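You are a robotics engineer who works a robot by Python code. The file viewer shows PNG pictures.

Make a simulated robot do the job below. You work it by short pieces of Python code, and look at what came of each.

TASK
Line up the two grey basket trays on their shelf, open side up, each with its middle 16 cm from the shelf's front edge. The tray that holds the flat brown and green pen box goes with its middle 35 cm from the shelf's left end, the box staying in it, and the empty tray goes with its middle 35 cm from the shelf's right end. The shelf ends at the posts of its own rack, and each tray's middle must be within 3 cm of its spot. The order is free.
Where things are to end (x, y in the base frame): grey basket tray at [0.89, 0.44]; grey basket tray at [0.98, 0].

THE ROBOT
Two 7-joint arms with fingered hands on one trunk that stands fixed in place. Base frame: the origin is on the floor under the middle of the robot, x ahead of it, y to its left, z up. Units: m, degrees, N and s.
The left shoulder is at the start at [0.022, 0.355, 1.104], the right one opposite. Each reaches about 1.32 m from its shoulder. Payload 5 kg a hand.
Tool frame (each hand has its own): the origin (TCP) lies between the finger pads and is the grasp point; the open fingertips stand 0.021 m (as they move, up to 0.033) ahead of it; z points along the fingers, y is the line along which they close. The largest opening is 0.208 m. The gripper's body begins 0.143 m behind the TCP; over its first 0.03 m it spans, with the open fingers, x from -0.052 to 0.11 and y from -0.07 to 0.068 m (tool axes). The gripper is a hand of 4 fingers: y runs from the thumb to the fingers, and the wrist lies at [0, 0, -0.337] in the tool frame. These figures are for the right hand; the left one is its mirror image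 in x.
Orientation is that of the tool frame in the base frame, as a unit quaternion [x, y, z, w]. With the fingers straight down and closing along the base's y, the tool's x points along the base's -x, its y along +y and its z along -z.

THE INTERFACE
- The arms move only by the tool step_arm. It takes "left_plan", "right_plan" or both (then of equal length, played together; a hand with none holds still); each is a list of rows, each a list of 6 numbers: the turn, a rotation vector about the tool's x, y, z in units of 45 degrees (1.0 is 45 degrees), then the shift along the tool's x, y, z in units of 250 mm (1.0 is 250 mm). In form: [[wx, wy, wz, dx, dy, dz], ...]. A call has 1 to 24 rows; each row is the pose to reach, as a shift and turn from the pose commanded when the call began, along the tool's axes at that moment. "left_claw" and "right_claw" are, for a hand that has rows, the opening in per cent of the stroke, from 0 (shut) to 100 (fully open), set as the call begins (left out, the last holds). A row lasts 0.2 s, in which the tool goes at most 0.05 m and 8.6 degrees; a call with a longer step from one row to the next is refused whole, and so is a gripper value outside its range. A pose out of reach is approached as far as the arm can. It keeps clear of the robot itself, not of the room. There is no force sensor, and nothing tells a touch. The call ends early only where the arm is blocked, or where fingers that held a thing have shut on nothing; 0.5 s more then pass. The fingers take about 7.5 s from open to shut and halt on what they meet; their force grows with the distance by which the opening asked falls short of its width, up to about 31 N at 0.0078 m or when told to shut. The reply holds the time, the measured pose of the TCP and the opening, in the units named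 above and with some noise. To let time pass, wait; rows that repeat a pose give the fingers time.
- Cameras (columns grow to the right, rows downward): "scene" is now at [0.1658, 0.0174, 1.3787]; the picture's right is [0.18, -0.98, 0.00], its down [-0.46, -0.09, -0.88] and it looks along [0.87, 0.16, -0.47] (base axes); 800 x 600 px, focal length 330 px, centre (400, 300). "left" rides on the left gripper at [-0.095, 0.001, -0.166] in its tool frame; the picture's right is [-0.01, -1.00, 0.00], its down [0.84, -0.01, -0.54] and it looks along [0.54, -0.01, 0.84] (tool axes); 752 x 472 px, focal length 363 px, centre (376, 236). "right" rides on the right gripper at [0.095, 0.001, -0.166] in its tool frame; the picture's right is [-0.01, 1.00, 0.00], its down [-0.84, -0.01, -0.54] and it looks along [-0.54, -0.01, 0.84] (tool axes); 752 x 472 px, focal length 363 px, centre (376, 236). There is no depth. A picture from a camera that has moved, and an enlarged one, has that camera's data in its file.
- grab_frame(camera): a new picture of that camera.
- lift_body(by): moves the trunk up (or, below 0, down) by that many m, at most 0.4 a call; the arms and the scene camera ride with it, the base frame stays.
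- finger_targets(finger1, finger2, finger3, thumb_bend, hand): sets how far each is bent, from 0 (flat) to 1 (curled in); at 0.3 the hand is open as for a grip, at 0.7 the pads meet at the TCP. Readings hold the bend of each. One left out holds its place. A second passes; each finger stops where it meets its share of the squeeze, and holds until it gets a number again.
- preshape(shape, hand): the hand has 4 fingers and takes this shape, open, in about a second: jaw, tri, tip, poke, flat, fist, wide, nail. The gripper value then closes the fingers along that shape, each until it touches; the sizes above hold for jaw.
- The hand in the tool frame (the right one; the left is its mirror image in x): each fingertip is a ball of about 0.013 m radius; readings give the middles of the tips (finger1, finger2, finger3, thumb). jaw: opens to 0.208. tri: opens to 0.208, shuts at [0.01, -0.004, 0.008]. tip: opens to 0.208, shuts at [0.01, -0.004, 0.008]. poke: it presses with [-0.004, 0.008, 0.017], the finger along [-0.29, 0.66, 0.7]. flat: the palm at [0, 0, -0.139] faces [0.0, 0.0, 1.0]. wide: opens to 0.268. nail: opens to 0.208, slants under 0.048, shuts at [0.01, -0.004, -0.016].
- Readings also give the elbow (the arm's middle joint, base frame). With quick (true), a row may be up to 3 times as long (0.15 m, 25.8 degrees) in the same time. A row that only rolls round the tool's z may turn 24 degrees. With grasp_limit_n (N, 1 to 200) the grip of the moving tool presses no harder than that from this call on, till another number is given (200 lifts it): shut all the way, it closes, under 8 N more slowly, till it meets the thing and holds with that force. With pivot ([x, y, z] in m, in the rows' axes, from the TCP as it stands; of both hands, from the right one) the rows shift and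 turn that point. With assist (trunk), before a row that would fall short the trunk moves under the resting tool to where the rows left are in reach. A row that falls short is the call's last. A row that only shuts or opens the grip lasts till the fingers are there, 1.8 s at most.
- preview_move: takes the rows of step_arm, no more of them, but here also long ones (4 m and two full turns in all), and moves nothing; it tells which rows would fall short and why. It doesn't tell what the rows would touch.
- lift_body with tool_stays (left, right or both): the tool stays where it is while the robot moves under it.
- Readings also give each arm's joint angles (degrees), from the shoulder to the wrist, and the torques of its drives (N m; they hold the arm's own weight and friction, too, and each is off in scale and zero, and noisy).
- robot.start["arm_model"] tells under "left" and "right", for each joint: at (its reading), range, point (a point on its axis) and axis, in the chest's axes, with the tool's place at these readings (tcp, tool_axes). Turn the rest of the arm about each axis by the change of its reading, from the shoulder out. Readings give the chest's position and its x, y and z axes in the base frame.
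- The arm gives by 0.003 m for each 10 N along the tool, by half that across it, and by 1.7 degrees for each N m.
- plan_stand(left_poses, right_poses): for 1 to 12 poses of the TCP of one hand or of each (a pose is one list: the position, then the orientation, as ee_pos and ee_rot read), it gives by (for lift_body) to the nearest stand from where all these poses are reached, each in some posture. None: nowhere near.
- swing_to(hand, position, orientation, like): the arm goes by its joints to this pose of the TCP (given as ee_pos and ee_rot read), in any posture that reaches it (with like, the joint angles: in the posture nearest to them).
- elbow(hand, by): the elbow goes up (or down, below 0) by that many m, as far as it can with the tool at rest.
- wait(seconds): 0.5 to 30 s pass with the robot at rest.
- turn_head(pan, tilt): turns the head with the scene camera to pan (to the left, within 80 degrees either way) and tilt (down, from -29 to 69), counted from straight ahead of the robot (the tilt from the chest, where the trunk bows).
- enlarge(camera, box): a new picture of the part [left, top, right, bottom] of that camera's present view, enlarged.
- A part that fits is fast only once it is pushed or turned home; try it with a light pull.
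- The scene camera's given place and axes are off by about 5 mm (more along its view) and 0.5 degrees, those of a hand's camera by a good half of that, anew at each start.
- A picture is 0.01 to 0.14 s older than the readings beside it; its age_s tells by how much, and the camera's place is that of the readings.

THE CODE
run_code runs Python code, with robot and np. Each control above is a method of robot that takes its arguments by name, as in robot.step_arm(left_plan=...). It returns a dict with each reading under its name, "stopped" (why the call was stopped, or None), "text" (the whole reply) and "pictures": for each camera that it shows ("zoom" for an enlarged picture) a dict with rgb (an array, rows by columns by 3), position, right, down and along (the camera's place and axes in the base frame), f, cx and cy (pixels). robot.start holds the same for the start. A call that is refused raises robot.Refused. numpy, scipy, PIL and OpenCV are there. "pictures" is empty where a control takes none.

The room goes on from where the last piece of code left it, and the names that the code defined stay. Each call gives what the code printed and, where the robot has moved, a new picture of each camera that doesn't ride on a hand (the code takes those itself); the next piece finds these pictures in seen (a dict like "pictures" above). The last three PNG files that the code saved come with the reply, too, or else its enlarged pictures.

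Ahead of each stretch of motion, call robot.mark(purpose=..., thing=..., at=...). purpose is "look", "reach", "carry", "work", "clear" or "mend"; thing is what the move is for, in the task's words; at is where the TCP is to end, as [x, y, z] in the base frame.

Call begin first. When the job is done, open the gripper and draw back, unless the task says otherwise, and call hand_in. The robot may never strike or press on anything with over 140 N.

Request:
begin()

```text
The code runs in /workdir/runs/start0.
time: 0.0
left_ee_pos: [0.5584, 0.3788, 1.1769]
left_ee_rot: [-0.098, 0.995, 0.001, 0.001]
left_opening: 0.208
left_shape: jaw
left_bend: [0.3, 0.3, 0.3, 0.3]
left_fingertips: [[-0.0298, 0.1175, 0.0075], [0.0294, 0.1161, 0.0084], [0.0296, -0.1167, 0.0078], [-0.0289, -0.1168, 0.0085]]
left_joint angles: [-15.4, 143.6, 36.7, 101.9, -38.4, 87.8, -42.3]
left_joint torques: [35.9, 25.17, 16.14, -19.97, 0.12, -0.23, 0.13]
left_elbow: [0.1647, 0.6378, 1.5028]
right_ee_pos: [0.6499, -0.1866, 1.1941]
right_ee_rot: [-0.097, 0.995, 0.0, -0.001]
right_opening: 0.208
right_shape: jaw
right_bend: [0.3, 0.3, 0.3, 0.3]
right_fingertips: [[0.0283, 0.1165, 0.0089], [-0.0287, 0.1161, 0.009], [-0.0289, -0.1158, 0.009], [0.0288, -0.1168, 0.0083]]
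right_joint angles: [122.6, 27.6, -86.9, 84.3, -62.0, 109.7, 141.2]
right_joint torques: [54.96, -0.6, 26.39, -4.06, 0.52, 0.57, -0.15]
right_elbow: [0.4186, -0.559, 1.3575]
trunk travel left (down, up): [-0.482, 0.139]
chest position: [0.0013, 0.0005, 1.1042]
chest axes: [[1.0, 0.0, -0.0068], [0.0, 1.0, 0.0], [0.0068, 0.0, 1.0]]
head pan, tilt: [10.6, 27.8]
at 0 s; pictures: scene
```

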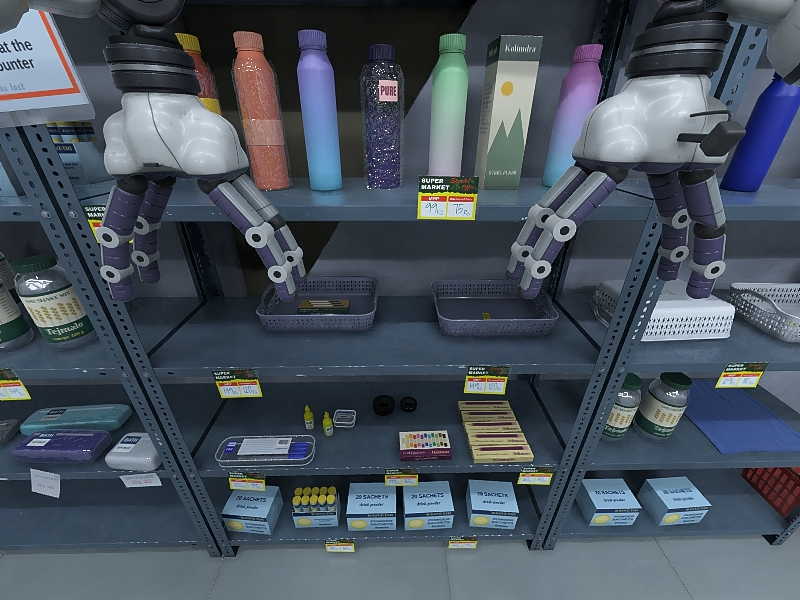

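```python
from PIL import Image
import numpy as np
print(robot.start.keys())
p=robot.start['pictures']['scene']
print({k:v for k,v in p.items() if k!='rgb'})
print(robot.start['arm_model'])
def save(p,name): Image.fromarray(p['rgb']).save(name)
S0=p
z1=robot.enlarge(camera='scene',box=[230,250,410,385])['pictures']['zoom']
z2=robot.enlarge(camera='scene',box=[410,250,590,385])['pictures']['zoom']
print({k:v for k,v in z1.items() if k!='rgb'}, z1['rgb'].shape)
save(z1,'z1.png');save(z2,'z2.png')
L0=robot.grab_frame(camera='left')['pictures']['left']
R0=robot.grab_frame(camera='right')['pictures']['right']
Image.fromarray(np.vstack([L0['rgb'],R0['rgb']])).save('h.png')
```

```text
dict_keys(['stopped', 'text', 'time', 'left_ee_pos', 'left_ee_rot', 'left_opening', 'left_shape', 'left_bend', 'left_fingertips', 'left_joint angles', 'left_joint torques', 'left_elbow', 'right_ee_pos', 'right_ee_rot', 'right_opening', 'right_shape', 'right_bend', 'right_fingertips', 'right_joint angles', 'right_joint torques', 'right_elbow', 'trunk travel left (down, up)', 'chest position', 'chest axes', 'head pan, tilt', 'pictures', 'arm_model'])
{'position': array([0.1658, 0.0174, 1.3787]), 'right': array([ 0.1848, -0.9828,  0.    ]), 'down': array([-0.4584, -0.0862, -0.8846]), 'along': array([ 0.8693,  0.1635, -0.4664]), 'f': 330.0, 'cx': 400.0, 'cy': 300.0, 'age_s': 0.023}
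{'left': {'at': [-15.4, 143.59, 36.7, 101.86, -38.41, 87.75, -42.3], 'range': [[-66.0, 170.0], [-23.0, 147.0], [-147.0, 147.0], [2.0, 144.0], [-164.0, 164.0], [-115.0, 115.0], [-172.0, 172.0]], 'point': [[0.02, 0.2686, 0.0], [0.02, 0.3553, 0.0], [0.0527, 0.4461, 0.1186], [0.1612, 0.6399, 0.4002], [0.2967, 0.5686, 0.4244], [0.5541, 0.379, 0.4138], [0.5545, 0.379, 0.3588]], 'axis': [[0.0, -1.0, 0.0], [0.9641, 0.0, -0.2655], [-0.2137, -0.5935, -0.7759], [0.4499, 0.6452, -0.6175], [-0.8047, 0.5927, 0.0331], [0.5932, 0.8051, 0.0044], [-0.0075, 0.0001, 1.0]], 'slides': [False, False, False, False, False, False, False], 'tcp': [0.5566, 0.379, 0.0767], 'tool_axes': [[-0.9805, -0.1963, -0.0073], [-0.1963, 0.9805, -0.0016], [0.0075, -0.0001, -1.0]]}, 'right': {'at': [122.63, 27.62, -86.93, 84.28, -62.04, 109.7, 141.21], 'range': [[-66.0, 170.0], [-23.0, 147.0], [-147.0, 147.0], [2.0, 144.0], [-164.0, 164.0], [-115.0, 115.0], [-172.0, 172.0]], 'point': [[0.02, -0.2686, 0.0], [0.02, -0.3553, 0.0], [0.1341, -0.4262, 0.073], [0.4137, -0.5587, 0.2544], [0.5053, -0.4535, 0.3223], [0.644, -0.1867, 0.4313], [0.6444, -0.1866, 0.3763]], 'axis': [[0.0, -1.0, 0.0], [0.5392, 0.0, -0.8422], [0.7462, -0.4636, 0.4777], [-0.5593, -0.0474, 0.8276], [0.4336, 0.8342, 0.3408], [-0.8863, 0.4631, -0.0059], [0.007, 0.0007, -1.0]], 'slides': [False, False, False, False, False, False, False], 'tcp': [0.6463, -0.1864, 0.0941], 'tool_axes': [[-0.9809, -0.1943, -0.007], [-0.1943, 0.9809, -0.0007], [0.007, 0.0007, -1.0]]}}
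{'position': array([0.1658, 0.0174, 1.3787]), 'right': array([ 0.1848, -0.9828,  0.    ]), 'down': array([-0.4584, -0.0862, -0.8846]), 'along': array([ 0.8693,  0.1635, -0.4664]), 'f': 1466.9, 'cx': 755.6, 'cy': 222.2, 'age_s': 0.023} (600, 800, 3)
at 0 s; pictures: z1.png, z2.png, h.png
```

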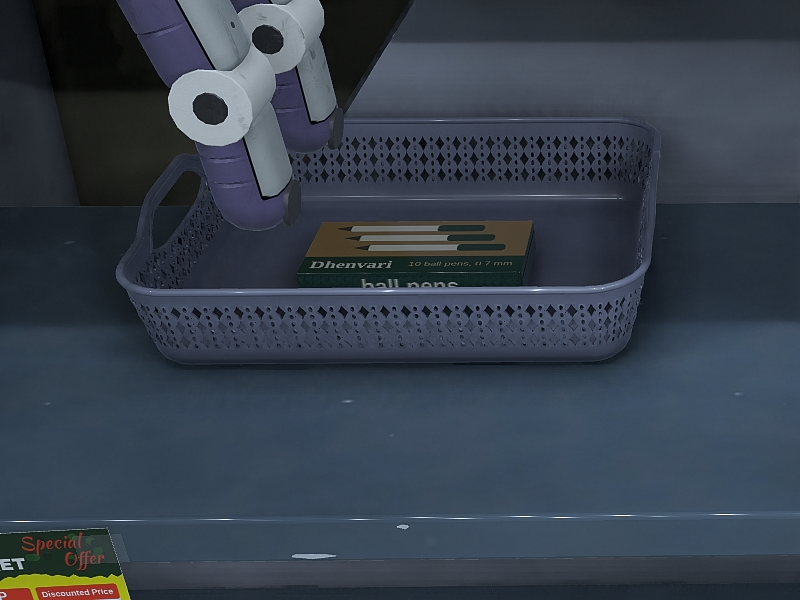

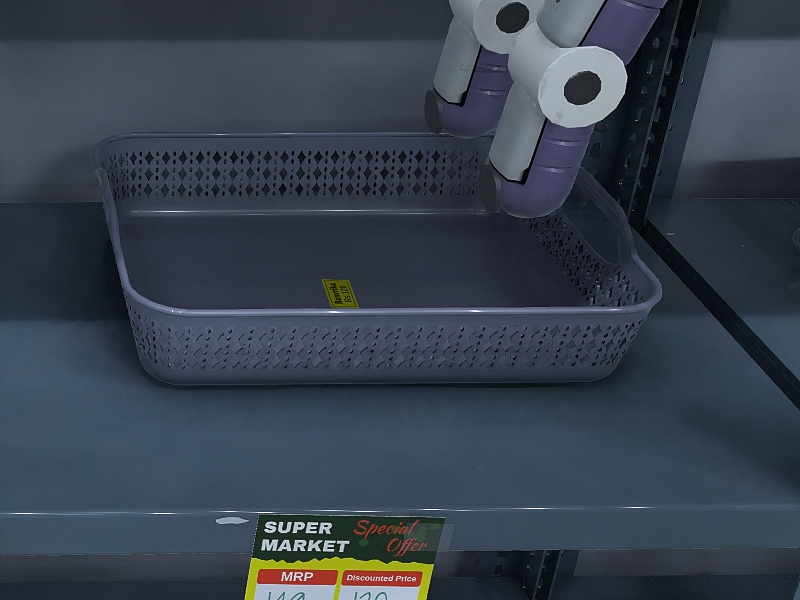

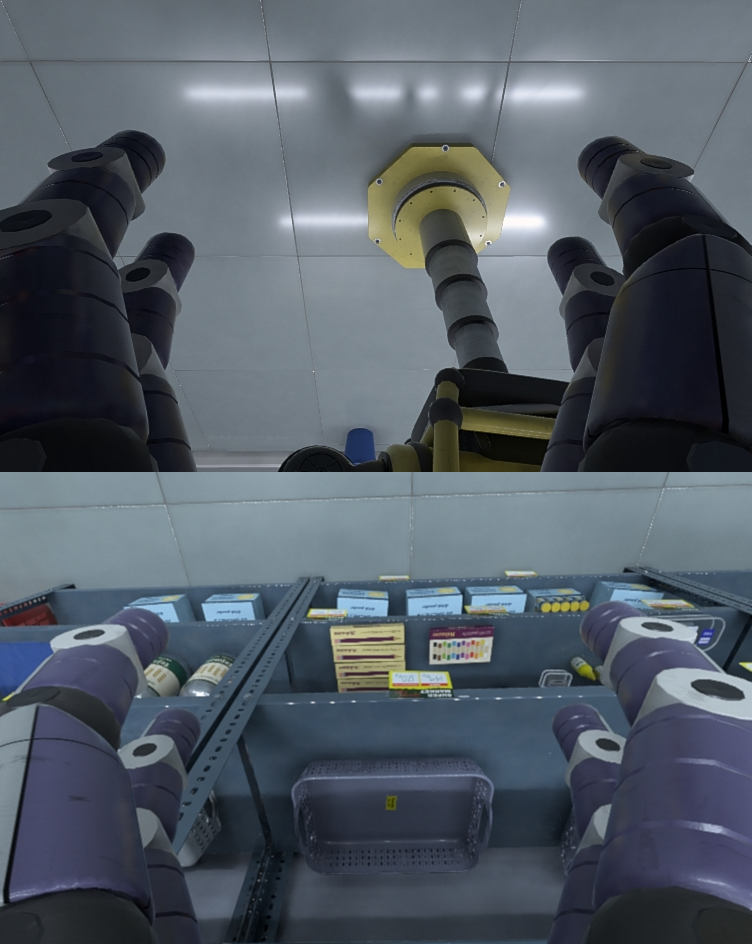

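```python
def zoom(cam,box,name=None):
    z=robot.enlarge(camera=cam,box=box)['pictures']['zoom']
    if name: save(z,name)
    return z
def meta(p): return {k:v for k,v in p.items() if k!='rgb'}
rz=zoom('right',[220,180,520,420],'rz.png'); print(meta(rz),rz['rgb'].shape)
print(meta(R0))
sz=zoom('scene',[420,250,640,415],'sz.png'); print(meta(sz))
sl=zoom('scene',[80,250,300,415],'sl.png'); print(meta(sl))
```

```text
{'position': array([ 0.5543, -0.2047,  1.3609]), 'right': array([-0.1803,  0.9836,  0.0016]), 'down': array([0.8284, 0.1509, 0.5394]), 'along': array([ 0.5303,  0.0986, -0.8421]), 'f': 714.1, 'cx': 387.8, 'cy': 110.1, 'age_s': 0.021} (472, 752, 3)
{'position': array([ 0.5543, -0.2047,  1.3609]), 'right': array([-0.1803,  0.9836,  0.0016]), 'down': array([0.8284, 0.1509, 0.5394]), 'along': array([ 0.5303,  0.0986, -0.8421]), 'f': 363.1, 'cx': 376.0, 'cy': 236.0, 'age_s': 0.021}
{'position': array([0.1658, 0.0174, 1.3787]), 'right': array([ 0.1848, -0.9828,  0.    ]), 'down': array([-0.4584, -0.0862, -0.8846]), 'along': array([ 0.8693,  0.1635, -0.4664]), 'f': 1200.2, 'cx': -72.7, 'cy': 181.8, 'age_s': 0.023}
{'position': array([0.1658, 0.0174, 1.3787]), 'right': array([ 0.1848, -0.9828,  0.    ]), 'down': array([-0.4584, -0.0862, -0.8846]), 'along': array([ 0.8693,  0.1635, -0.4664]), 'f': 1200.2, 'cx': 1163.6, 'cy': 181.8, 'age_s': 0.023}
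at 0 s; pictures: rz.png, sz.png, sl.png
```

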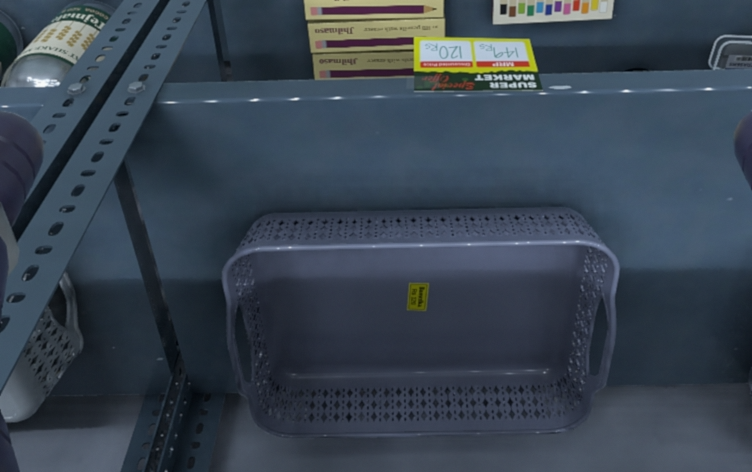

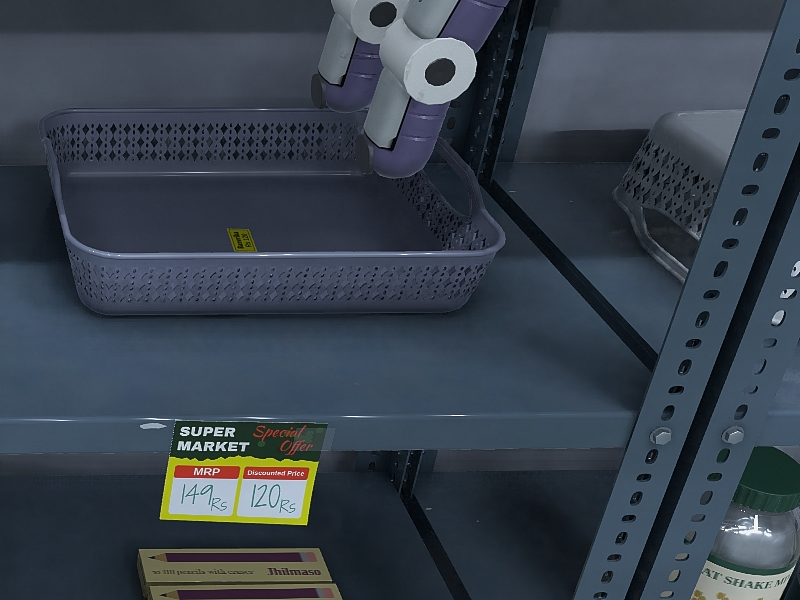

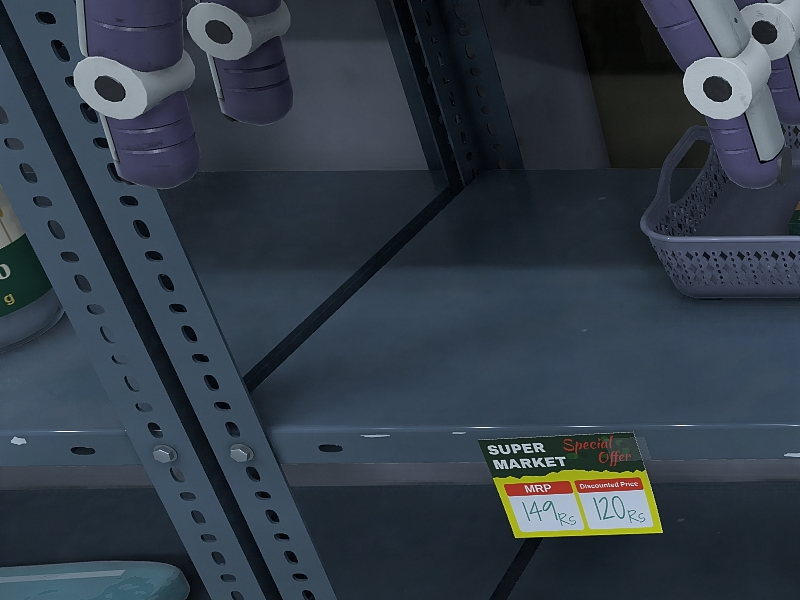

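```python
def ray(p,u,v):
    d=np.array(p['along'])+np.array(p['right'])*(u-p['cx'])/p['f']+np.array(p['down'])*(v-p['cy'])/p['f']
    return np.array(p['position']),d/np.linalg.norm(d)
def tri(*obs):
    A=np.zeros((3,3));b=np.zeros(3);rs=[]
    for p,u,v in obs:
        o,d=ray(p,u,v);M=np.eye(3)-np.outer(d,d);A+=M;b+=M@o;rs.append((o,M))
    x=np.linalg.solve(A,b)
    return x.round(4),[round(float(np.linalg.norm(M@(x-o))),4) for o,M in rs]
def onz(p,u,v,z):
    o,d=ray(p,u,v);return (o+d*(z-o[2])/d[2]).round(4)
def proj(p,X):
    d=np.array(X)-p['position'];z=d@p['along']
    return np.array([p['cx']+p['f']*(d@p['right'])/z,p['cy']+p['f']*(d@p['down'])/z])
print('bolt',tri((sz,661,436),(rz,137,87)))
print('bolt2',tri((sz,734,435),(rz,76,88)))
print('tag tl',tri((sz,175,421),(rz,542,90)))
print('tag tr',tri((sz,328,423),(rz,414,91)))
print('tag bl',tri((sz,160,519),(rz,530,39)))
print('tag br',tri((sz,307,525),(rz,414,37)))
print('chip',tri((sz,153,426),(rz,560,87)))
print('sticker far-left',tri((sz,227,229),(rz,427,311)))
print('sticker far-right',tri((sz,250,229),(rz,407,310)))
```

```text
bolt (array([ 0.8983, -0.3585,  0.8382]), [0.001, 0.001])
bolt2 (array([ 0.9095, -0.4094,  0.8373]), [0.0004, 0.0004])
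tag tl (array([ 0.8267, -0.027 ,  0.8598]), [0.0018, 0.0018])
tag tr (array([ 0.849 , -0.1291,  0.8555]), [0.0018, 0.0018])
tag bl (array([ 0.8217, -0.0242,  0.7766]), [0.0021, 0.0021])
tag br (array([ 0.843 , -0.1274,  0.7685]), [0.0016, 0.0016])
chip (array([ 0.8226, -0.0125,  0.8569]), [0.0021, 0.0021])
sticker far-left (array([ 1.0908, -0.0679,  0.8655]), [0.0038, 0.0038])
sticker far-right (array([ 1.0936, -0.0875,  0.8655]), [0.0033, 0.0033])
at 0 s; pictures: none, as the robot has not moved
```

```python
for Z in (0.858,0.862,0.866):
    print('Z',Z)
    a=onz(sz,0,418,Z);b=onz(sz,600,413,Z);c=onz(sl,290,430,Z);d=onz(sl,780,424,Z)
    print('front edge',a,b,c,d, np.degrees(np.arctan2(b[0]-c[0],c[1]-b[1])))
    print('rcam',onz(rz,170,102,Z),onz(rz,735,88,Z))
    print('right end',onz(sz,655,380,Z),onz(sz,485,190,Z), onz(rz,133,175,Z),onz(rz,185,368,Z))
    print('left end',onz(sl,252,393,Z),onz(sl,458,195,Z))
    print('back',onz(sl,550,169,Z),onz(sz,20,165,Z),onz(rz,680,384,Z))
sU=zoom('scene',[330,130,570,310],'sU.png')
rz2=zoom('right',[282,275,402,410],'rz2.png')
rz3=zoom('right',[400,275,520,410],'rz3.png')
```

```text
Z 0.858
front edge [0.8083 0.0881 0.858 ] [ 0.8891 -0.3129  0.858 ] [0.679  0.7079 0.858 ] [0.7453 0.389  0.858 ] 11.630149807907419
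rcam [ 0.8955 -0.3251  0.858 ] [0.7987 0.1307 0.858 ]
right end [ 0.9357 -0.3623  0.858 ] [ 1.2151 -0.3064  0.858 ] [ 0.9788 -0.3559  0.858 ] [ 1.238  -0.3027  0.858 ]
left end [0.7084 0.7664 0.858 ] [0.9921 0.827  0.858 ]
back [1.0543 0.7773 0.858 ] [1.1865 0.1192 0.858 ] [1.1679 0.2383 0.858 ]
Z 0.862
front edge [0.8033 0.0876 0.862 ] [ 0.8835 -0.3104  0.862 ] [0.6751 0.7026 0.862 ] [0.7408 0.3861 0.862 ] 11.625015884384844
rcam [ 0.8928 -0.3241  0.862 ] [0.7968 0.128  0.862 ]
right end [ 0.9298 -0.3594  0.862 ] [ 1.207  -0.3039  0.862 ] [ 0.9754 -0.3547  0.862 ] [ 1.2326 -0.3019  0.862 ]
left end [0.7043 0.7606 0.862 ] [0.9858 0.8208 0.862 ]
back [1.0474 0.7714 0.862 ] [1.1787 0.1185 0.862 ] [1.163  0.2348 0.862 ]
Z 0.866
front edge [0.7984 0.087  0.866 ] [ 0.878  -0.3078  0.866 ] [0.6711 0.6973 0.866 ] [0.7364 0.3833 0.866 ] 11.63186470220714
rcam [ 0.8901 -0.3231  0.866 ] [0.7948 0.1253 0.866 ]
right end [ 0.9239 -0.3565  0.866 ] [ 1.199  -0.3014  0.866 ] [ 0.972  -0.3535  0.866 ] [ 1.2272 -0.3012  0.866 ]
left end [0.7001 0.7549 0.866 ] [0.9795 0.8146 0.866 ]
back [1.0406 0.7656 0.866 ] [1.1708 0.1177 0.866 ] [1.1582 0.2312 0.866 ]
at 0 s; pictures: sU.png, rz2.png, rz3.png
```

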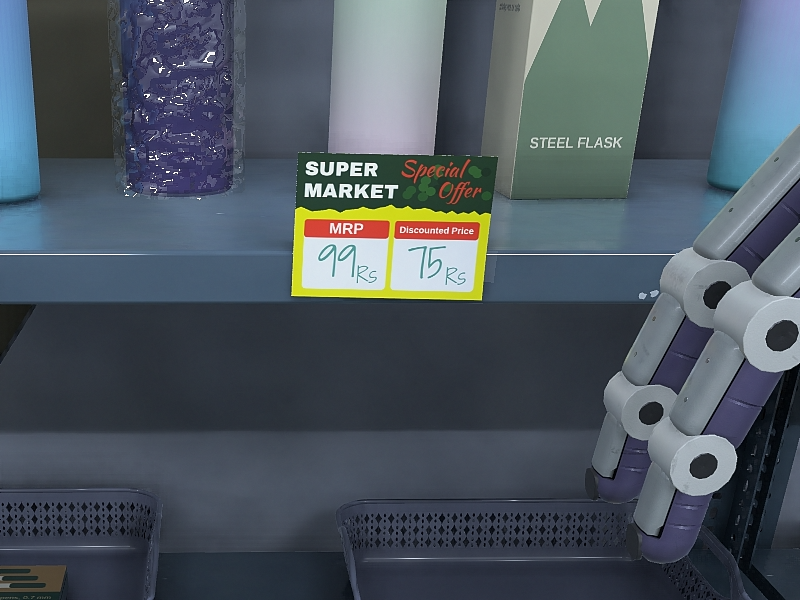

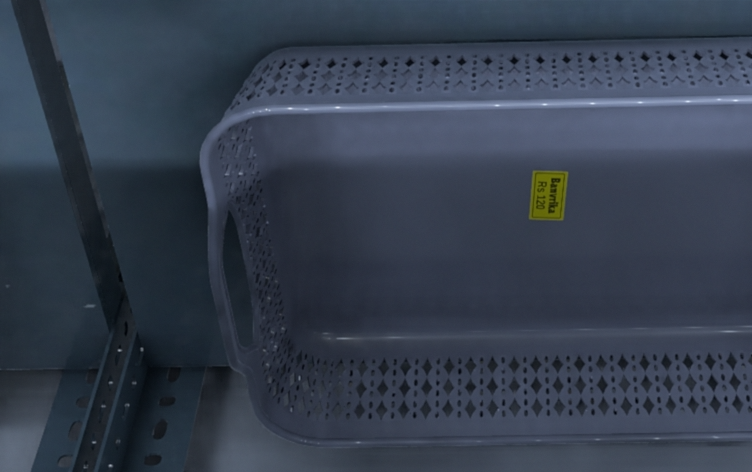

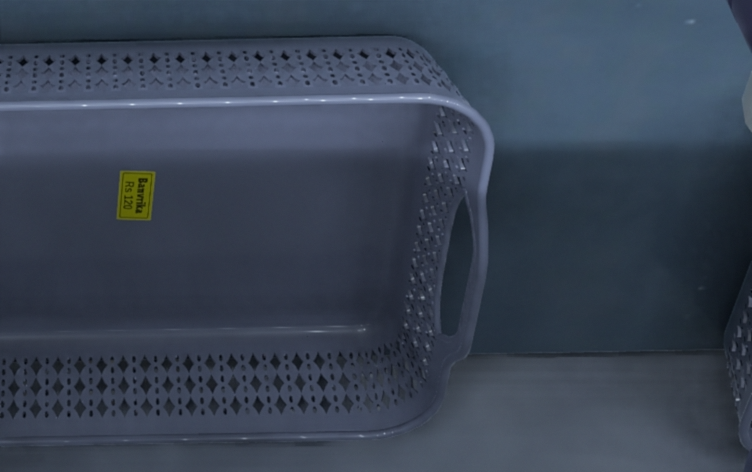

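```python
th=np.radians(11.6)
N=np.array([np.cos(th),np.sin(th),0]);Lv=np.array([-np.sin(th),np.cos(th),0]);U=np.array([0,0,1.])
O=np.array([0.900,-0.367,0])
def S(X): X=np.array(X)-O; return np.array([X@N,X@Lv,X[2]]).round(4)
def B(d,l,z): return O+d*N+l*Lv+z*U
def ond(p,u,v,dd):
    o,d=ray(p,u,v);return S(o+d*(dd-(o-O)@N)/(d@N))
print('targets',S([.89,.44,0]),S([.98,0,0]))
for Z in (0.91,0.92,0.93,0.94):
    print(Z)
    print(' front rim',S(onz(z2,200,312,Z)),S(onz(z2,600,309,Z)),'|',S(onz(rz,570,241,Z)),S(onz(rz,270,247,Z)))
    print(' back rim',S(onz(z2,140,135,Z)),S(onz(z2,420,134,Z)),'|',S(onz(rz,550,431,Z)),S(onz(rz,290,434,Z)))
    print(' left rim',S(onz(z2,121,270,Z)),S(onz(z2,95,155,Z)),'|',S(onz(rz,618,272,Z)))
    print(' right rim',S(onz(z2,660,287,Z)),'|',S(onz(rz,223,277,Z)))
    print(' T1 front',S(onz(z1,170,293,Z)),S(onz(z1,590,289,Z)),'back',S(onz(z1,360,122,Z)),S(onz(z1,620,119,Z)),'l',S(onz(z1,117,270,Z)),'r',S(onz(z1,652,255,Z)),S(onz(z1,660,140,Z)))
Z=0.86
print('bottom T2',S(onz(z2,180,385,Z)),S(onz(z2,590,382,Z)),S(onz(rz,565,207,Z)),S(onz(rz,275,212,Z)))
print('bottom T1',S(onz(z1,190,365,Z)),S(onz(z1,600,362,Z)))
print('upper shelf',ond(sU,100,254,0),ond(sU,100,303,0),ond(sU,600,254,0),ond(sU,600,302,0))
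print('upper tag',ond(sU,297,152,-0.003),ond(sU,482,300,-0.003))
print('low tags',ond(sl,478,439,-.003),ond(sl,635,432,-.003),ond(sz,175,421,-.003),ond(sz,328,423,-.003))
print('hands',S(robot.start['left_ee_pos']),S(robot.start['right_ee_pos']))
print('shoulders',S([0.022,0.355,1.104]),S([0.022,-0.355,1.104]))
print('pen box',[S(onz(z1,u,v,0.882)) for u,v in [(321,222),(535,220),(525,272),(297,274)]])
```

```text
targets [0.1525 0.7925 0.    ] [0.1522 0.3434 0.    ]
0.91
 front rim [0.1262 0.3614 0.91  ] [0.1257 0.1145 0.91  ] | [0.1184 0.3752 0.91  ] [0.1194 0.1195 0.91  ]
 back rim [0.3889 0.3648 0.91  ] [0.3872 0.148  0.91  ] | [0.3879 0.3855 0.91  ] [0.3868 0.1112 0.91  ]
 left rim [0.179  0.4039 0.91  ] [0.3533 0.4031 0.91  ] | [0.156  0.4216 0.91  ]
 right rim [0.1517 0.0657 0.91  ] | [0.1542 0.0742 0.91  ]
 T1 front [0.1577 0.8785 0.91  ] [0.1583 0.6153 0.91  ] back [0.4211 0.818  0.91  ] [0.4236 0.6138 0.91  ] l [0.1876 0.9225 0.91  ] r [0.2018 0.5783 0.91  ] [0.3832 0.5805 0.91  ]
0.92
 front rim [0.1098 0.3649 0.92  ] [0.1093 0.1232 0.92  ] | [0.1089 0.3719 0.92  ] [0.11  0.122 0.92 ]
 back rim [0.3668 0.3682 0.92  ] [0.3651 0.1561 0.92  ] | [0.3725 0.382  0.92  ] [0.3714 0.1138 0.92  ]
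 left rim [0.1614 0.4064 0.92  ] [0.332  0.4057 0.92  ] | [0.1458 0.4173 0.92  ]
 right rim [0.1347 0.0755 0.92  ] | [0.144  0.0776 0.92  ]
 T1 front [0.1406 0.871  0.92  ] [0.1412 0.6134 0.92  ] back [0.3985 0.8118 0.92  ] [0.4008 0.6119 0.92  ] l [0.1699 0.914  0.92  ] r [0.1838 0.5771 0.92  ] [0.3613 0.5793 0.92  ]
0.93
 front rim [0.0935 0.3683 0.93  ] [0.0929 0.132  0.93  ] | [0.0995 0.3686 0.93  ] [0.1006 0.1243 0.93  ]
 back rim [0.3449 0.3715 0.93  ] [0.3432 0.164  0.93  ] | [0.3572 0.3785 0.93  ] [0.356  0.1164 0.93  ]
 left rim [0.144 0.409 0.93 ] [0.3107 0.4083 0.93  ] | [0.1355 0.413  0.93  ]
 right rim [0.1178 0.0852 0.93  ] | [0.1337 0.0811 0.93  ]
 T1 front [0.1236 0.8634 0.93  ] [0.1242 0.6115 0.93  ] back [0.3757 0.8055 0.93  ] [0.3781 0.6099 0.93  ] l [0.1522 0.9056 0.93  ] r [0.1658 0.576  0.93  ] [0.3395 0.578  0.93  ]
0.94
 front rim [0.077  0.3718 0.94  ] [0.0766 0.1407 0.94  ] | [0.0901 0.3653 0.94  ] [0.0912 0.1268 0.94  ]
 back rim [0.3229 0.3749 0.94  ] [0.3213 0.1721 0.94  ] | [0.3418 0.375  0.94  ] [0.3407 0.119  0.94  ]
 left rim [0.1264 0.4116 0.94  ] [0.2895 0.4109 0.94  ] | [0.1253 0.4088 0.94  ]
 right rim [0.1009 0.0951 0.94  ] | [0.1236 0.0845 0.94  ]
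 T1 front [0.1066 0.8559 0.94  ] [0.107  0.6095 0.94  ] back [0.3531 0.7992 0.94  ] [0.3553 0.6081 0.94  ] l [0.1345 0.8971 0.94  ] r [0.1478 0.5748 0.94  ] [0.3176 0.5769 0.94  ]
bottom T2 [0.1208 0.371  0.86  ] [0.1199 0.1129 0.86  ] [0.1233 0.382  0.86  ] [0.1234 0.1168 0.86  ]
bottom T1 [0.1518 0.8731 0.86  ] [0.1509 0.611  0.86  ]
upper shelf [0.     0.5899 1.2433] [-0.      0.5915  1.2151] [0.     0.302  1.2423] [0.     0.2976 1.2145]
upper tag [-0.003   0.4787  1.2985] [-0.003   0.3682  1.2167]
low tags [-0.003   0.9734  0.8508] [-0.003   0.8678  0.8553] [-0.003   0.3463  0.8576] [-0.003   0.2419  0.8545]
hands [-0.1847  0.7993  1.1769] [-0.2087  0.227   1.1941]
shoulders [-0.7149  0.8838  1.104 ] [-0.8577  0.1883  1.104 ]
pen box [array([0.3056, 0.8242, 0.882 ]), array([0.3061, 0.6691, 0.882 ]), array([0.2297, 0.667 , 0.882 ]), array([0.2295, 0.8218, 0.882 ])]
at 0 s; pictures: none, as the robot has not moved
```

```python
from scipy.spatial.transform import Rotation as Rot, Slerp
hz=zoom('scene',[440,0,800,310],'hz.png')
hl=zoom('scene',[0,0,400,310],'hl.png')
print(meta(hz),meta(hl))
def ori(alpha,flip=True,yaw=0):
    a=np.radians(alpha)
    z=np.sin(a)*N-np.cos(a)*U; y=np.cos(a)*N+np.sin(a)*U
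    if flip: y=-y
    return Rot.from_euler('z',yaw,degrees=True)*Rot.from_matrix(np.c_[np.cross(y,z),y,z])
def rows_from(p0,R0_,poses):
    out=[]
    for p,R in poses:
        w=(R0_.inv()*R).as_rotvec()/np.radians(45); d=R0_.inv().apply(np.array(p)-p0)/0.25
        out.append([float(x) for x in np.r_[w,d]])
    return out
st=robot.start
cmd={h:(np.array(st[h+'_ee_pos']),Rot.from_quat(st[h+'_ee_rot'])) for h in('left','right')}
for h,l,d in(('right',0.33,0.115),('left',0.80,0.146)):
  for flip in(True,False):
    poses=[(B(-0.08,l,1.02),ori(35,flip)),(B(d-0.03,l,0.96),ori(45,flip)),(B(d,l,0.90),ori(45,flip)),(B(0.03,l+(0.1 if h=='right' else .05),0.90),ori(45,flip))]
    r=robot.preview_move(**{h+'_plan':rows_from(*cmd[h],poses)})
    print(h,flip,r['text'])
```

```text
{'position': array([0.1658, 0.0174, 1.3787]), 'right': array([ 0.1848, -0.9828,  0.    ]), 'down': array([-0.4584, -0.0862, -0.8846]), 'along': array([ 0.8693,  0.1635, -0.4664]), 'f': 638.8, 'cx': 25.8, 'cy': 580.6, 'age_s': 0.023} {'position': array([0.1658, 0.0174, 1.3787]), 'right': array([ 0.1848, -0.9828,  0.    ]), 'down': array([-0.4584, -0.0862, -0.8846]), 'along': array([ 0.8693,  0.1635, -0.4664]), 'f': 638.8, 'cx': 774.2, 'cy': 580.6, 'age_s': 0.023}
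right True every row is in reach
right fingertips at the last pose, as now bent (base frame): [[0.774, 0.017, 0.812], [0.762, 0.074, 0.812], [0.923, 0.107, 0.976], [0.934, 0.05, 0.978]]
right False right hand would fall short: row 1, 2, 3, 4 (row 1: joint 3, 7 at its end (1 is at the shoulder); short by 0.09 m and 38.0 degrees; another posture of the arm reaches the last pose; with assist the robot looks for a place from which the rows are in reach)
right fingertips at the last pose, as now bent (base frame): [[0.923, 0.107, 0.976], [0.934, 0.05, 0.976], [0.774, 0.017, 0.812], [0.761, 0.074, 0.812]]
left True every row is in reach
left fingertips at the last pose, as now bent (base frame): [[0.677, 0.484, 0.812], [0.689, 0.427, 0.812], [0.851, 0.461, 0.977], [0.839, 0.518, 0.977]]
left False every row is in reach
left fingertips at the last pose, as now bent (base frame): [[0.851, 0.461, 0.977], [0.839, 0.518, 0.977], [0.677, 0.484, 0.812], [0.689, 0.427, 0.812]]
at 0 s; pictures: scene, hz.png, hl.png
```

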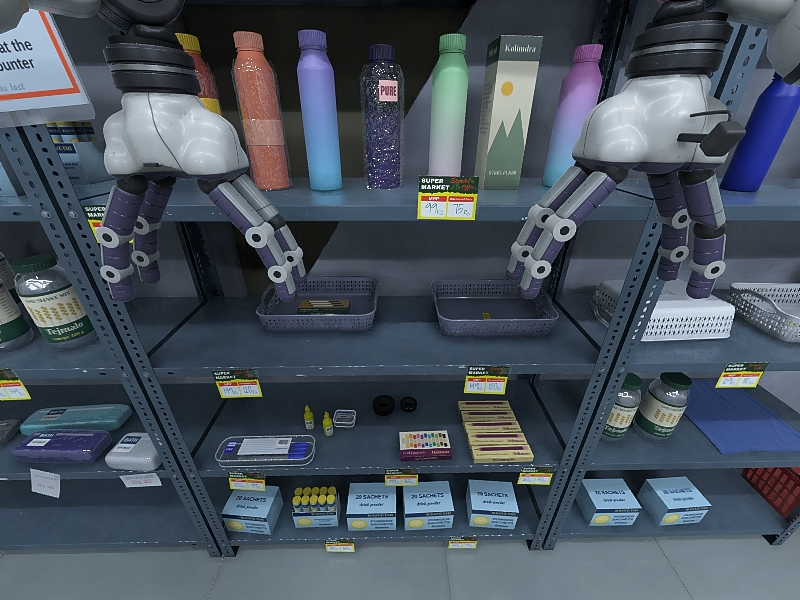

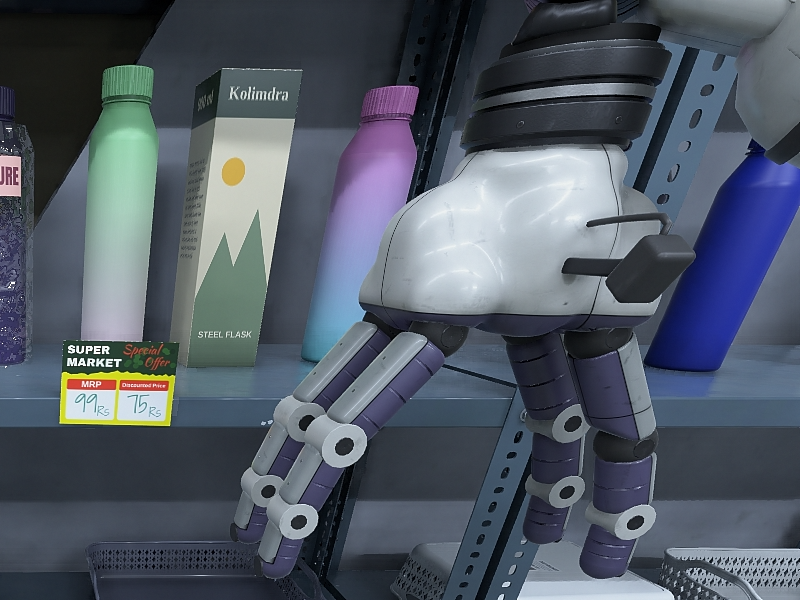

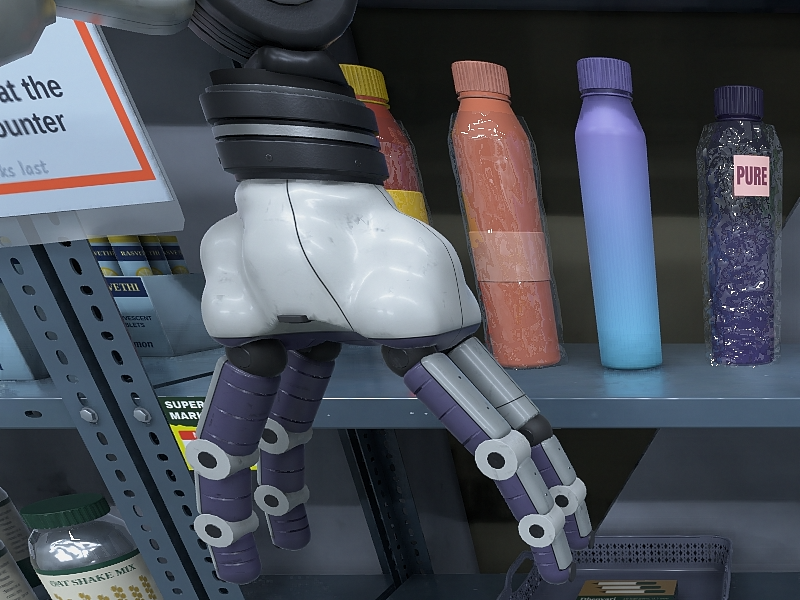

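```python
def ontool(p,u,v,h,x):
    P,R=cmd[h];o,d=ray(p,u,v);o=R.inv().apply(o-P);d=R.inv().apply(d)
    return (o+d*(x-o[0])/d[0]).round(4)
print('R f1',ontool(hz,435,335,'right',0.029),ontool(hz,344,446,'right',0.046),ontool(hz,298,522,'right',0.046),ontool(hz,277,560,'right',0.029))
print('L f1',ontool(hl,255,355,'left',0.029),ontool(hl,206,459,'left',0.046),ontool(hl,213,531,'left',0.046),ontool(hl,238,562,'left',0.029))
print('L f3',ontool(hl,412,360,'left',0.029),ontool(hl,495,461,'left',0.046),ontool(hl,535,531,'left',0.046),ontool(hl,552,565,'left',0.029))
print('wrist',ontool(hl,205,100,'left',0),ontool(hl,372,100,'left',0),ontool(hl,358,5,'left',0),ontool(hl,480,320,'left',0.0),ontool(hl,203,300,'left',0.03))
from PIL import ImageDraw
def rim(c,yaw=0,a=0.13,b=0.168,r=0.04,z=0.92):
    pts=[]
    for k,(sx,sy) in enumerate([(1,1),(-1,1),(-1,-1),(1,-1)]):
        for t in np.linspace(0,90,8):
            t=np.radians(t+90*k);pts.append([sx*(a-r)+r*np.cos(t),sy*(b-r)+r*np.sin(t)])
    y=np.radians(yaw);M=np.array([[np.cos(y),-np.sin(y)],[np.sin(y),np.cos(y)]])
    pts=np.array(pts+[pts[0]])@M.T+c
    return [B(d,l,z) for d,l in pts]
def overlay(p,curves,name,gain=1.5):
    im=Image.fromarray(np.clip(p['rgb']*gain,0,255).astype('uint8'));dr=ImageDraw.Draw(im)
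    for c,col in curves: dr.line([tuple(proj(p,X)) for X in c],fill=col,width=1)
    im.save(name)
T1=np.array([0.270,0.746]);T2=np.array([0.239,0.244])
cv=[(rim(T1),'red'),(rim(T2),'red')]
overlay(z1,cv,'o1.png');overlay(z2,cv,'o2.png');overlay(rz,cv,'o3.png')
```

```text
R f1 [ 0.029  0.044 -0.136] [ 0.046  0.092 -0.073] [ 0.046   0.1106 -0.022 ] [0.029  0.1118 0.0141]
L f1 [ 0.029   0.0455 -0.1397] [ 0.046   0.0886 -0.0776] [ 0.046   0.1048 -0.0266] [0.029  0.1125 0.0056]
L f3 [ 0.029  -0.0522 -0.1367] [ 0.046  -0.0987 -0.076 ] [ 0.046  -0.1162 -0.026 ] [ 0.029  -0.1174  0.0089]
wrist [ 0.      0.0436 -0.2745] [ 0.     -0.0515 -0.2748] [ 0.     -0.0561 -0.3166] [ 0.     -0.0881 -0.1575] [ 0.03    0.0641 -0.1716]
at 0 s; pictures: o1.png, o2.png, o3.png
```

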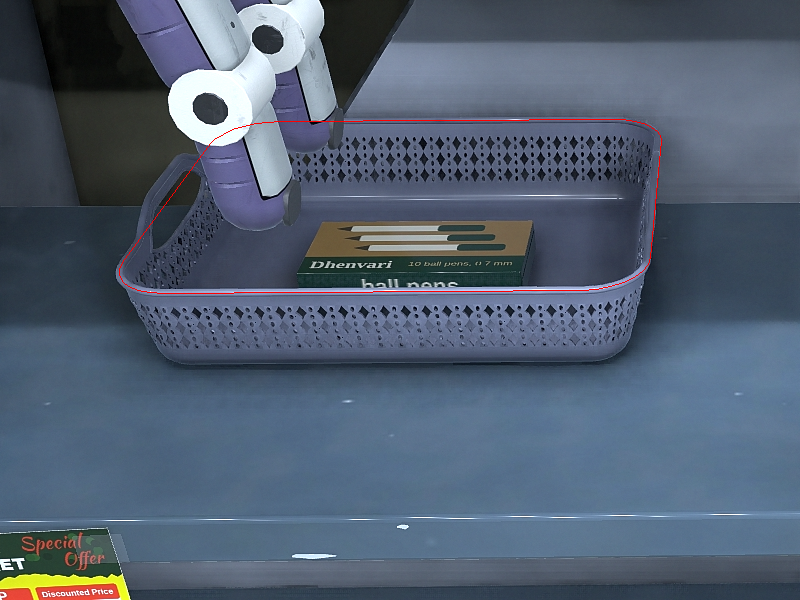

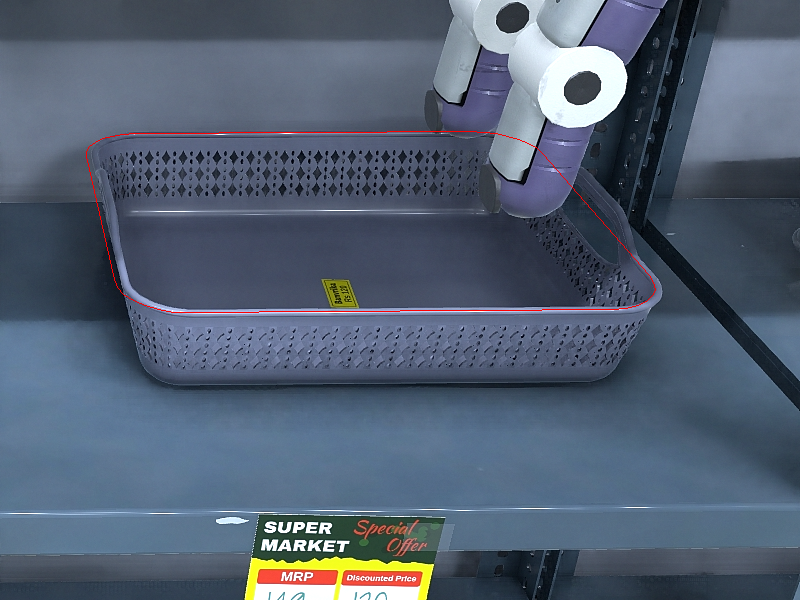

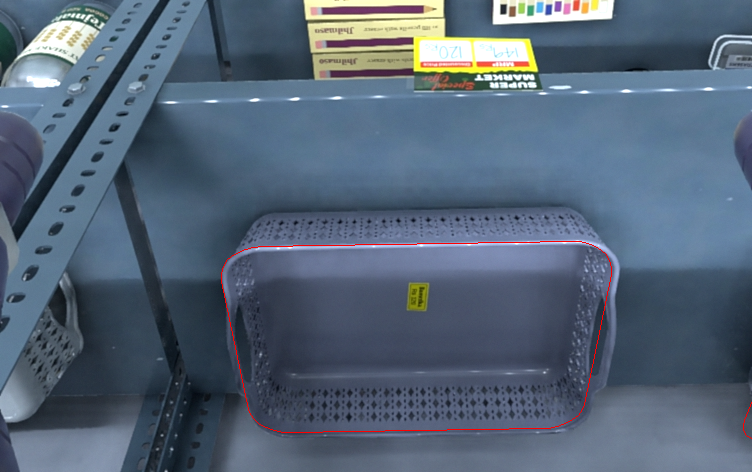

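```python
def bez(P,t):
    P=[np.array(p,float) for p in P]
    while len(P)>1: P=[a*(1-t)+b*t for a,b in zip(P[:-1],P[1:])]
    return P[0]
def ease(t): return t*t*(3-2*t)
def path(h,ctrl,R1,n,rot_end=1.0,start=None):
    p0,R0_=start or cmd[h]; sl_=Slerp([0,1],Rot.concatenate([R0_,R1]))
    return [(bez([p0]+ctrl,ease(i/n)),sl_(ease(min(1,i/n/rot_end)))) for i in range(1,n+1)]
def spheres(h,w):
    s=1 if h=='right' else -1; k=w/0.208; out=[]
    for sx in(-1,1):
        for sy in(-1,1):
            out+=[((sx*.029,sy*(.013+w/2),.014),.014),((sx*.029,sy*(.04+.071*k),-.02),.02),((sx*.029,sy*(.066+.028*k),-.07),.022),((sx*.029,sy*.048,-.16),.035)]
    out+=[((0,0,-.22),.06),((0,0,-.27),.055),((0,0,-.337),.065),((s*.095,0,-.17),.03)]
    return out
def clear(h,poses,w0,w1):
    res=[]
    for i,(p,R) in enumerate(poses):
        t=.2*i; w=max(w1,w0-.0277*t) if w1<w0 else min(w1,w0+.0277*(t+.2))
        up=lo=9
        for c,r in spheres(h,w):
            d,l,z=S(p+R.apply(c))
            up=min(up,np.hypot(max(0,-.005-d),max(0,1.213-z))-r)
            lo=min(lo,np.hypot(max(0,-.005-d),max(0,z-.862))-r)
        res.append((round(up,3),round(lo,3)))
    return res
def steps(h,poses):
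    P=[cmd[h]]+poses
    return max(np.linalg.norm(a[0]-b[0]) for a,b in zip(P,P[1:])),max(np.degrees((a[1].inv()*b[1]).magnitude()) for a,b in zip(P,P[1:]))
def go(h,poses,claw=None,**kw):
    a={h+'_plan':rows_from(*cmd[h],poses)}
    if claw is not None: a[h+'_claw']=claw
    r=robot.step_arm(**a,**kw); cmd[h]=poses[-1]
    print('stopped',r['stopped'],'t',r['time'],'cmd',S(cmd[h][0]),'meas',S(r[h+'_ee_pos']),'rot err',np.degrees((cmd[h][1].inv()*Rot.from_quat(r[h+'_ee_rot'])).as_rotvec()).round(2))
    for k in('opening','bend','fingertips','joint angles','joint torques'): print(' ',k,r[h+'_'+k])
    print('  elbow',S(r[h+'_elbow']),'tips',[S(np.array(r[h+'_ee_pos'])+Rot.from_quat(r[h+'_ee_rot']).apply(t)) for t in r[h+'_fingertips']])
    return r
RR=ori(40)
preR=B(0.066,0.324,0.972)
PR=path('right',[B(-0.12,0.30,1.05),preR],RR,24,0.92)
print(steps('right',PR));print(np.array(clear('right',PR,.208,.035)).T)
print(robot.preview_move(right_plan=rows_from(*cmd['right'],PR))['text'])
```

```text
(np.float64(0.022925957191483257), np.float64(6.585314495029726))
[[0.138 0.137 0.133 0.128 0.118 0.105 0.092 0.08  0.066 0.053 0.044 0.039
  0.041 0.047 0.04  0.035 0.033 0.034 0.038 0.042 0.046 0.044 0.042 0.041]
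 [0.347 0.342 0.334 0.324 0.311 0.298 0.283 0.269 0.252 0.233 0.213 0.192
  0.17  0.149 0.128 0.108 0.09  0.074 0.063 0.056 0.053 0.051 0.05  0.051]]
every row is in reach
right fingertips at the last pose, as now bent (base frame): [[0.823, -0.081, 0.891], [0.812, -0.024, 0.891], [0.985, 0.012, 1.041], [0.997, -0.045, 1.042]]
at 0 s; pictures: scene
```

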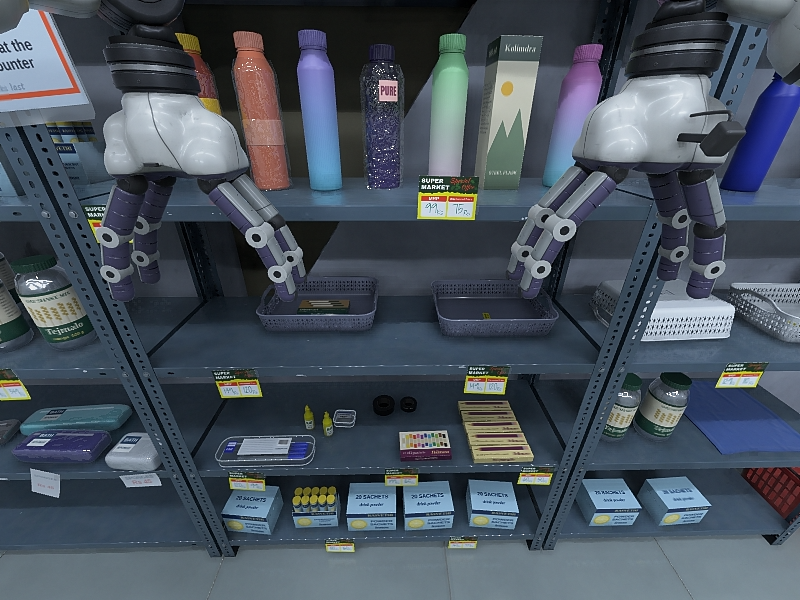

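```python
PR=path('right',[B(-0.15,0.30,1.02),preR],RR,24,0.92)
c=np.array(clear('right',PR,.208,.035));print(c.min(0))
assert c.min()>0.035
robot.mark(purpose='reach',thing='empty grey basket tray',at=B(0.111,0.324,0.904).tolist())
r=go('right',PR,claw=17)
R1=robot.grab_frame(camera='right')['pictures']['right']
overlay(R1,[(rim(T2),'red')],'o1.png',1.2)
s1=zoom('scene',[380,200,620,380]);overlay(s1,[(rim(T2),'red')],'o2.png',1.3)
print(meta(s1))
```

```text
[0.041 0.049]
stopped None t 5.1 cmd [0.066 0.324 0.972] meas [0.0645 0.3266 0.9723] rot err [-0.   -0.21 -0.07]
  opening 0.0364
  bend [0.64, 0.64, 0.64, 0.63]
  fingertips [[0.0292, 0.0297, 0.008], [-0.0279, 0.0302, 0.0079], [-0.029, -0.0297, 0.0086], [0.0293, -0.0302, 0.0075]]
  joint angles [109.2, 21.3, -100.8, 92.9, -109.1, 66.1, 66.9]
  joint torques [62.33, 2.48, 31.89, -3.59, -2.15, -0.93, -0.17]
  elbow [-0.4335 -0.0521  1.2537] tips [array([0.047 , 0.2974, 0.947 ]), array([0.0463, 0.3545, 0.9469]), array([0.0927, 0.3557, 0.9849]), array([0.0925, 0.2974, 0.9859])]
{'position': array([0.1657, 0.0173, 1.3796]), 'right': array([ 1.848e-01, -9.828e-01, -1.000e-04]), 'down': array([-0.4584, -0.0861, -0.8846]), 'along': array([ 0.8693,  0.1635, -0.4664]), 'f': 1100.2, 'cx': 66.7, 'cy': 333.3, 'age_s': 0.024}
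at 5 s; pictures: scene, o1.png, o2.png
```

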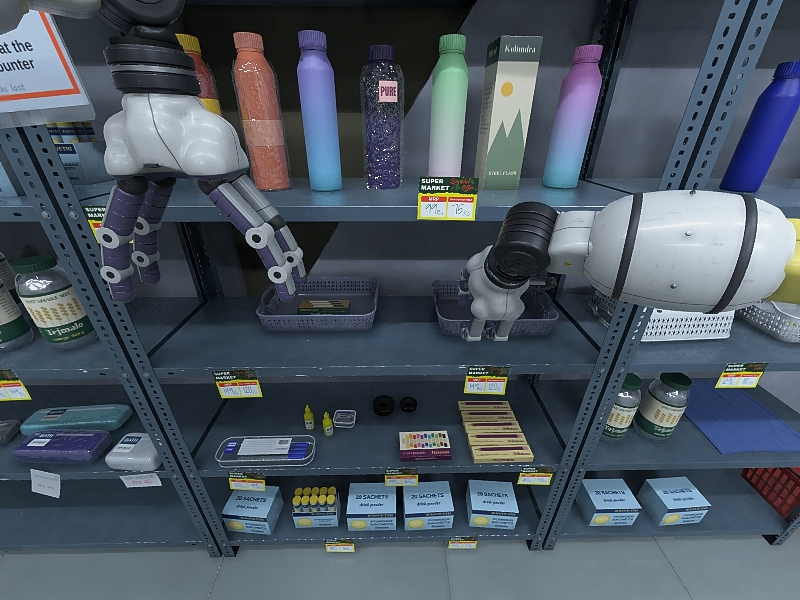

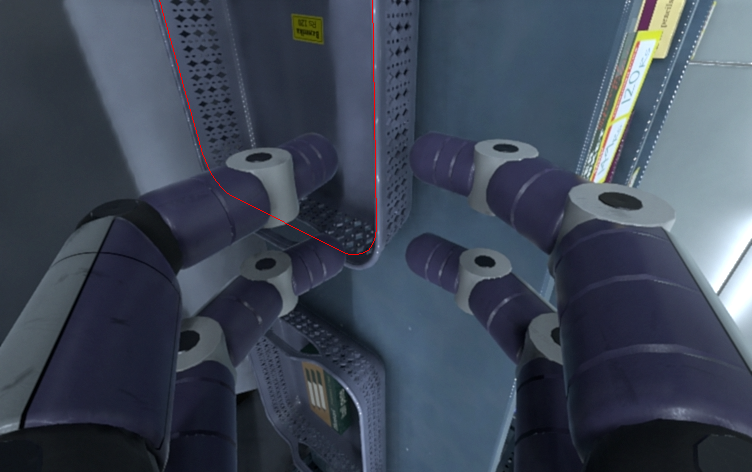

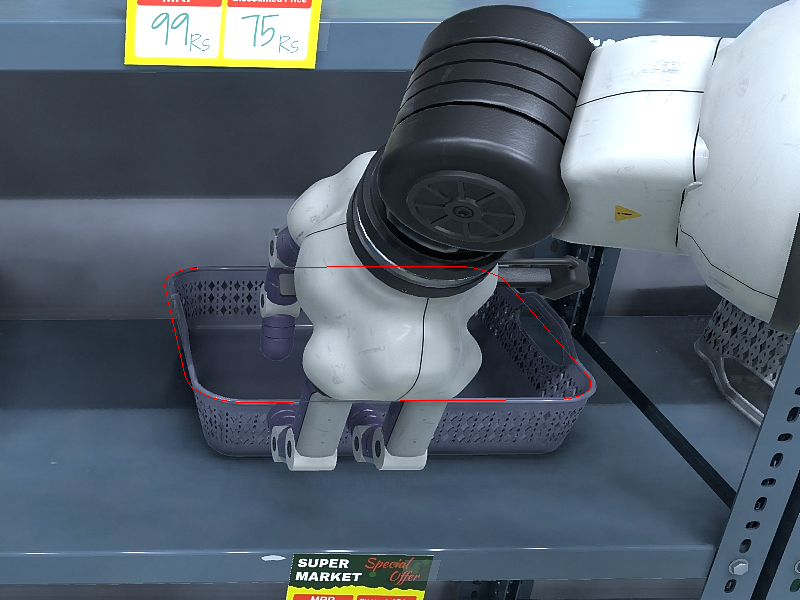

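```python
rz4=zoom('right',[280,0,500,138],'o1.png')
print(S(R1['position']))
for Z in(0.855,0.86,0.865): print(Z,'foot',S(onz(R1,416,20,Z)),S(onz(R1,411,200,Z)),'edge',S(onz(R1,621,30,Z)),S(onz(R1,579,170,Z)))
for Z in(0.915,0.92,0.925): print(Z,'rim',S(onz(R1,372,50,Z)),S(onz(R1,383,50,Z)))
x,e=tri((R1,308,28),(rz,418,296));print('sticker',S(x),e)
```

```text
[-0.0435  0.2293  1.0982]
0.855 foot [0.125  0.2399 0.855 ] [0.1228 0.3795 0.855 ] edge [-0.0019  0.2427  0.855 ] [-0.0023  0.3188  0.855 ]
0.86 foot [0.1216 0.2396 0.86  ] [0.1194 0.3764 0.86  ] edge [-0.0028  0.2425  0.86  ] [-0.0032  0.3169  0.86  ]
0.865 foot [0.1181 0.2395 0.865 ] [0.1159 0.3733 0.865 ] edge [-0.0037  0.2422  0.865 ] [-0.004  0.315  0.865]
0.915 rim [0.1143 0.253  0.915 ] [0.1058 0.2525 0.915 ]
0.92 rim [0.11   0.2523 0.92  ] [0.1018 0.2519 0.92  ]
0.925 rim [0.1058 0.2517 0.925 ] [0.0977 0.2513 0.925 ]
sticker [0.264  0.2489 0.8343] [0.0002, 0.0002]
at 5 s; pictures: o1.png
```

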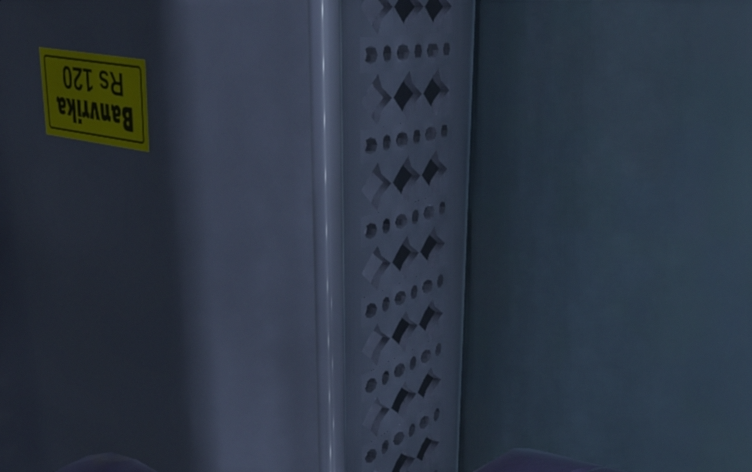

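```python
robot.mark(purpose='reach',thing='empty grey basket tray',at=B(0.109,0.324,0.904).tolist())
r=go('right',path('right',[B(0.104,0.324,0.927),B(0.109,0.324,0.909)],RR,7))
r=go('right',path('right',[B(0.109,0.324,0.904)],RR,6),claw=0,grasp_limit_n=6)
R2=robot.grab_frame(camera='right')['pictures']['right']
overlay(R2,[(rim(T2),'red')],'o1.png',1.3)
s1=zoom('scene',[400,240,600,390]);overlay(s1,[(rim(T2),'red')],'o2.png',1.3)
```

```text
stopped None t 6.9 cmd [0.109 0.324 0.909] meas [0.107  0.3246 0.9098] rot err [ 0.17 -0.02 -0.06]
  opening 0.0364
  bend [0.64, 0.64, 0.64, 0.63]
  fingertips [[0.0292, 0.0297, 0.008], [-0.0279, 0.0302, 0.0079], [-0.029, -0.0297, 0.0086], [0.0293, -0.0302, 0.0075]]
  joint angles [104.6, 18.6, -103.0, 86.9, -112.4, 61.6, 65.8]
  joint torques [65.44, 3.29, 32.33, -0.93, -1.91, -1.05, -0.25]
  elbow [-0.411  -0.0349  1.2177] tips [array([0.0895, 0.2954, 0.8845]), array([0.0889, 0.3525, 0.8843]), array([0.1352, 0.3537, 0.9224]), array([0.1349, 0.2954, 0.9236])]
stopped None t 10.2 cmd [0.109 0.324 0.904] meas [0.1079 0.3241 0.9081] rot err [ 0.27 -0.12 -0.12]
  opening 0.0026
  bend [0.7, 0.7, 0.7, 0.7]
  fingertips [[0.0289, 0.014, 0.0073], [-0.0294, 0.0128, 0.0086], [-0.0292, -0.014, 0.0081], [0.0298, -0.0116, 0.0066]]
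  joint angles [104.4, 18.7, -103.0, 86.8, -112.5, 61.5, 65.7]
  joint torques [61.18, 1.17, 28.96, -1.13, -1.16, -0.6, -0.17]
  elbow [-0.4112 -0.0372  1.216 ] tips [array([0.102 , 0.2952, 0.8935]), array([0.1036, 0.3535, 0.8933]), array([0.1237, 0.3534, 0.911 ]), array([0.1211, 0.2944, 0.9106])]
at 10 s; pictures: scene, o1.png, o2.png
```

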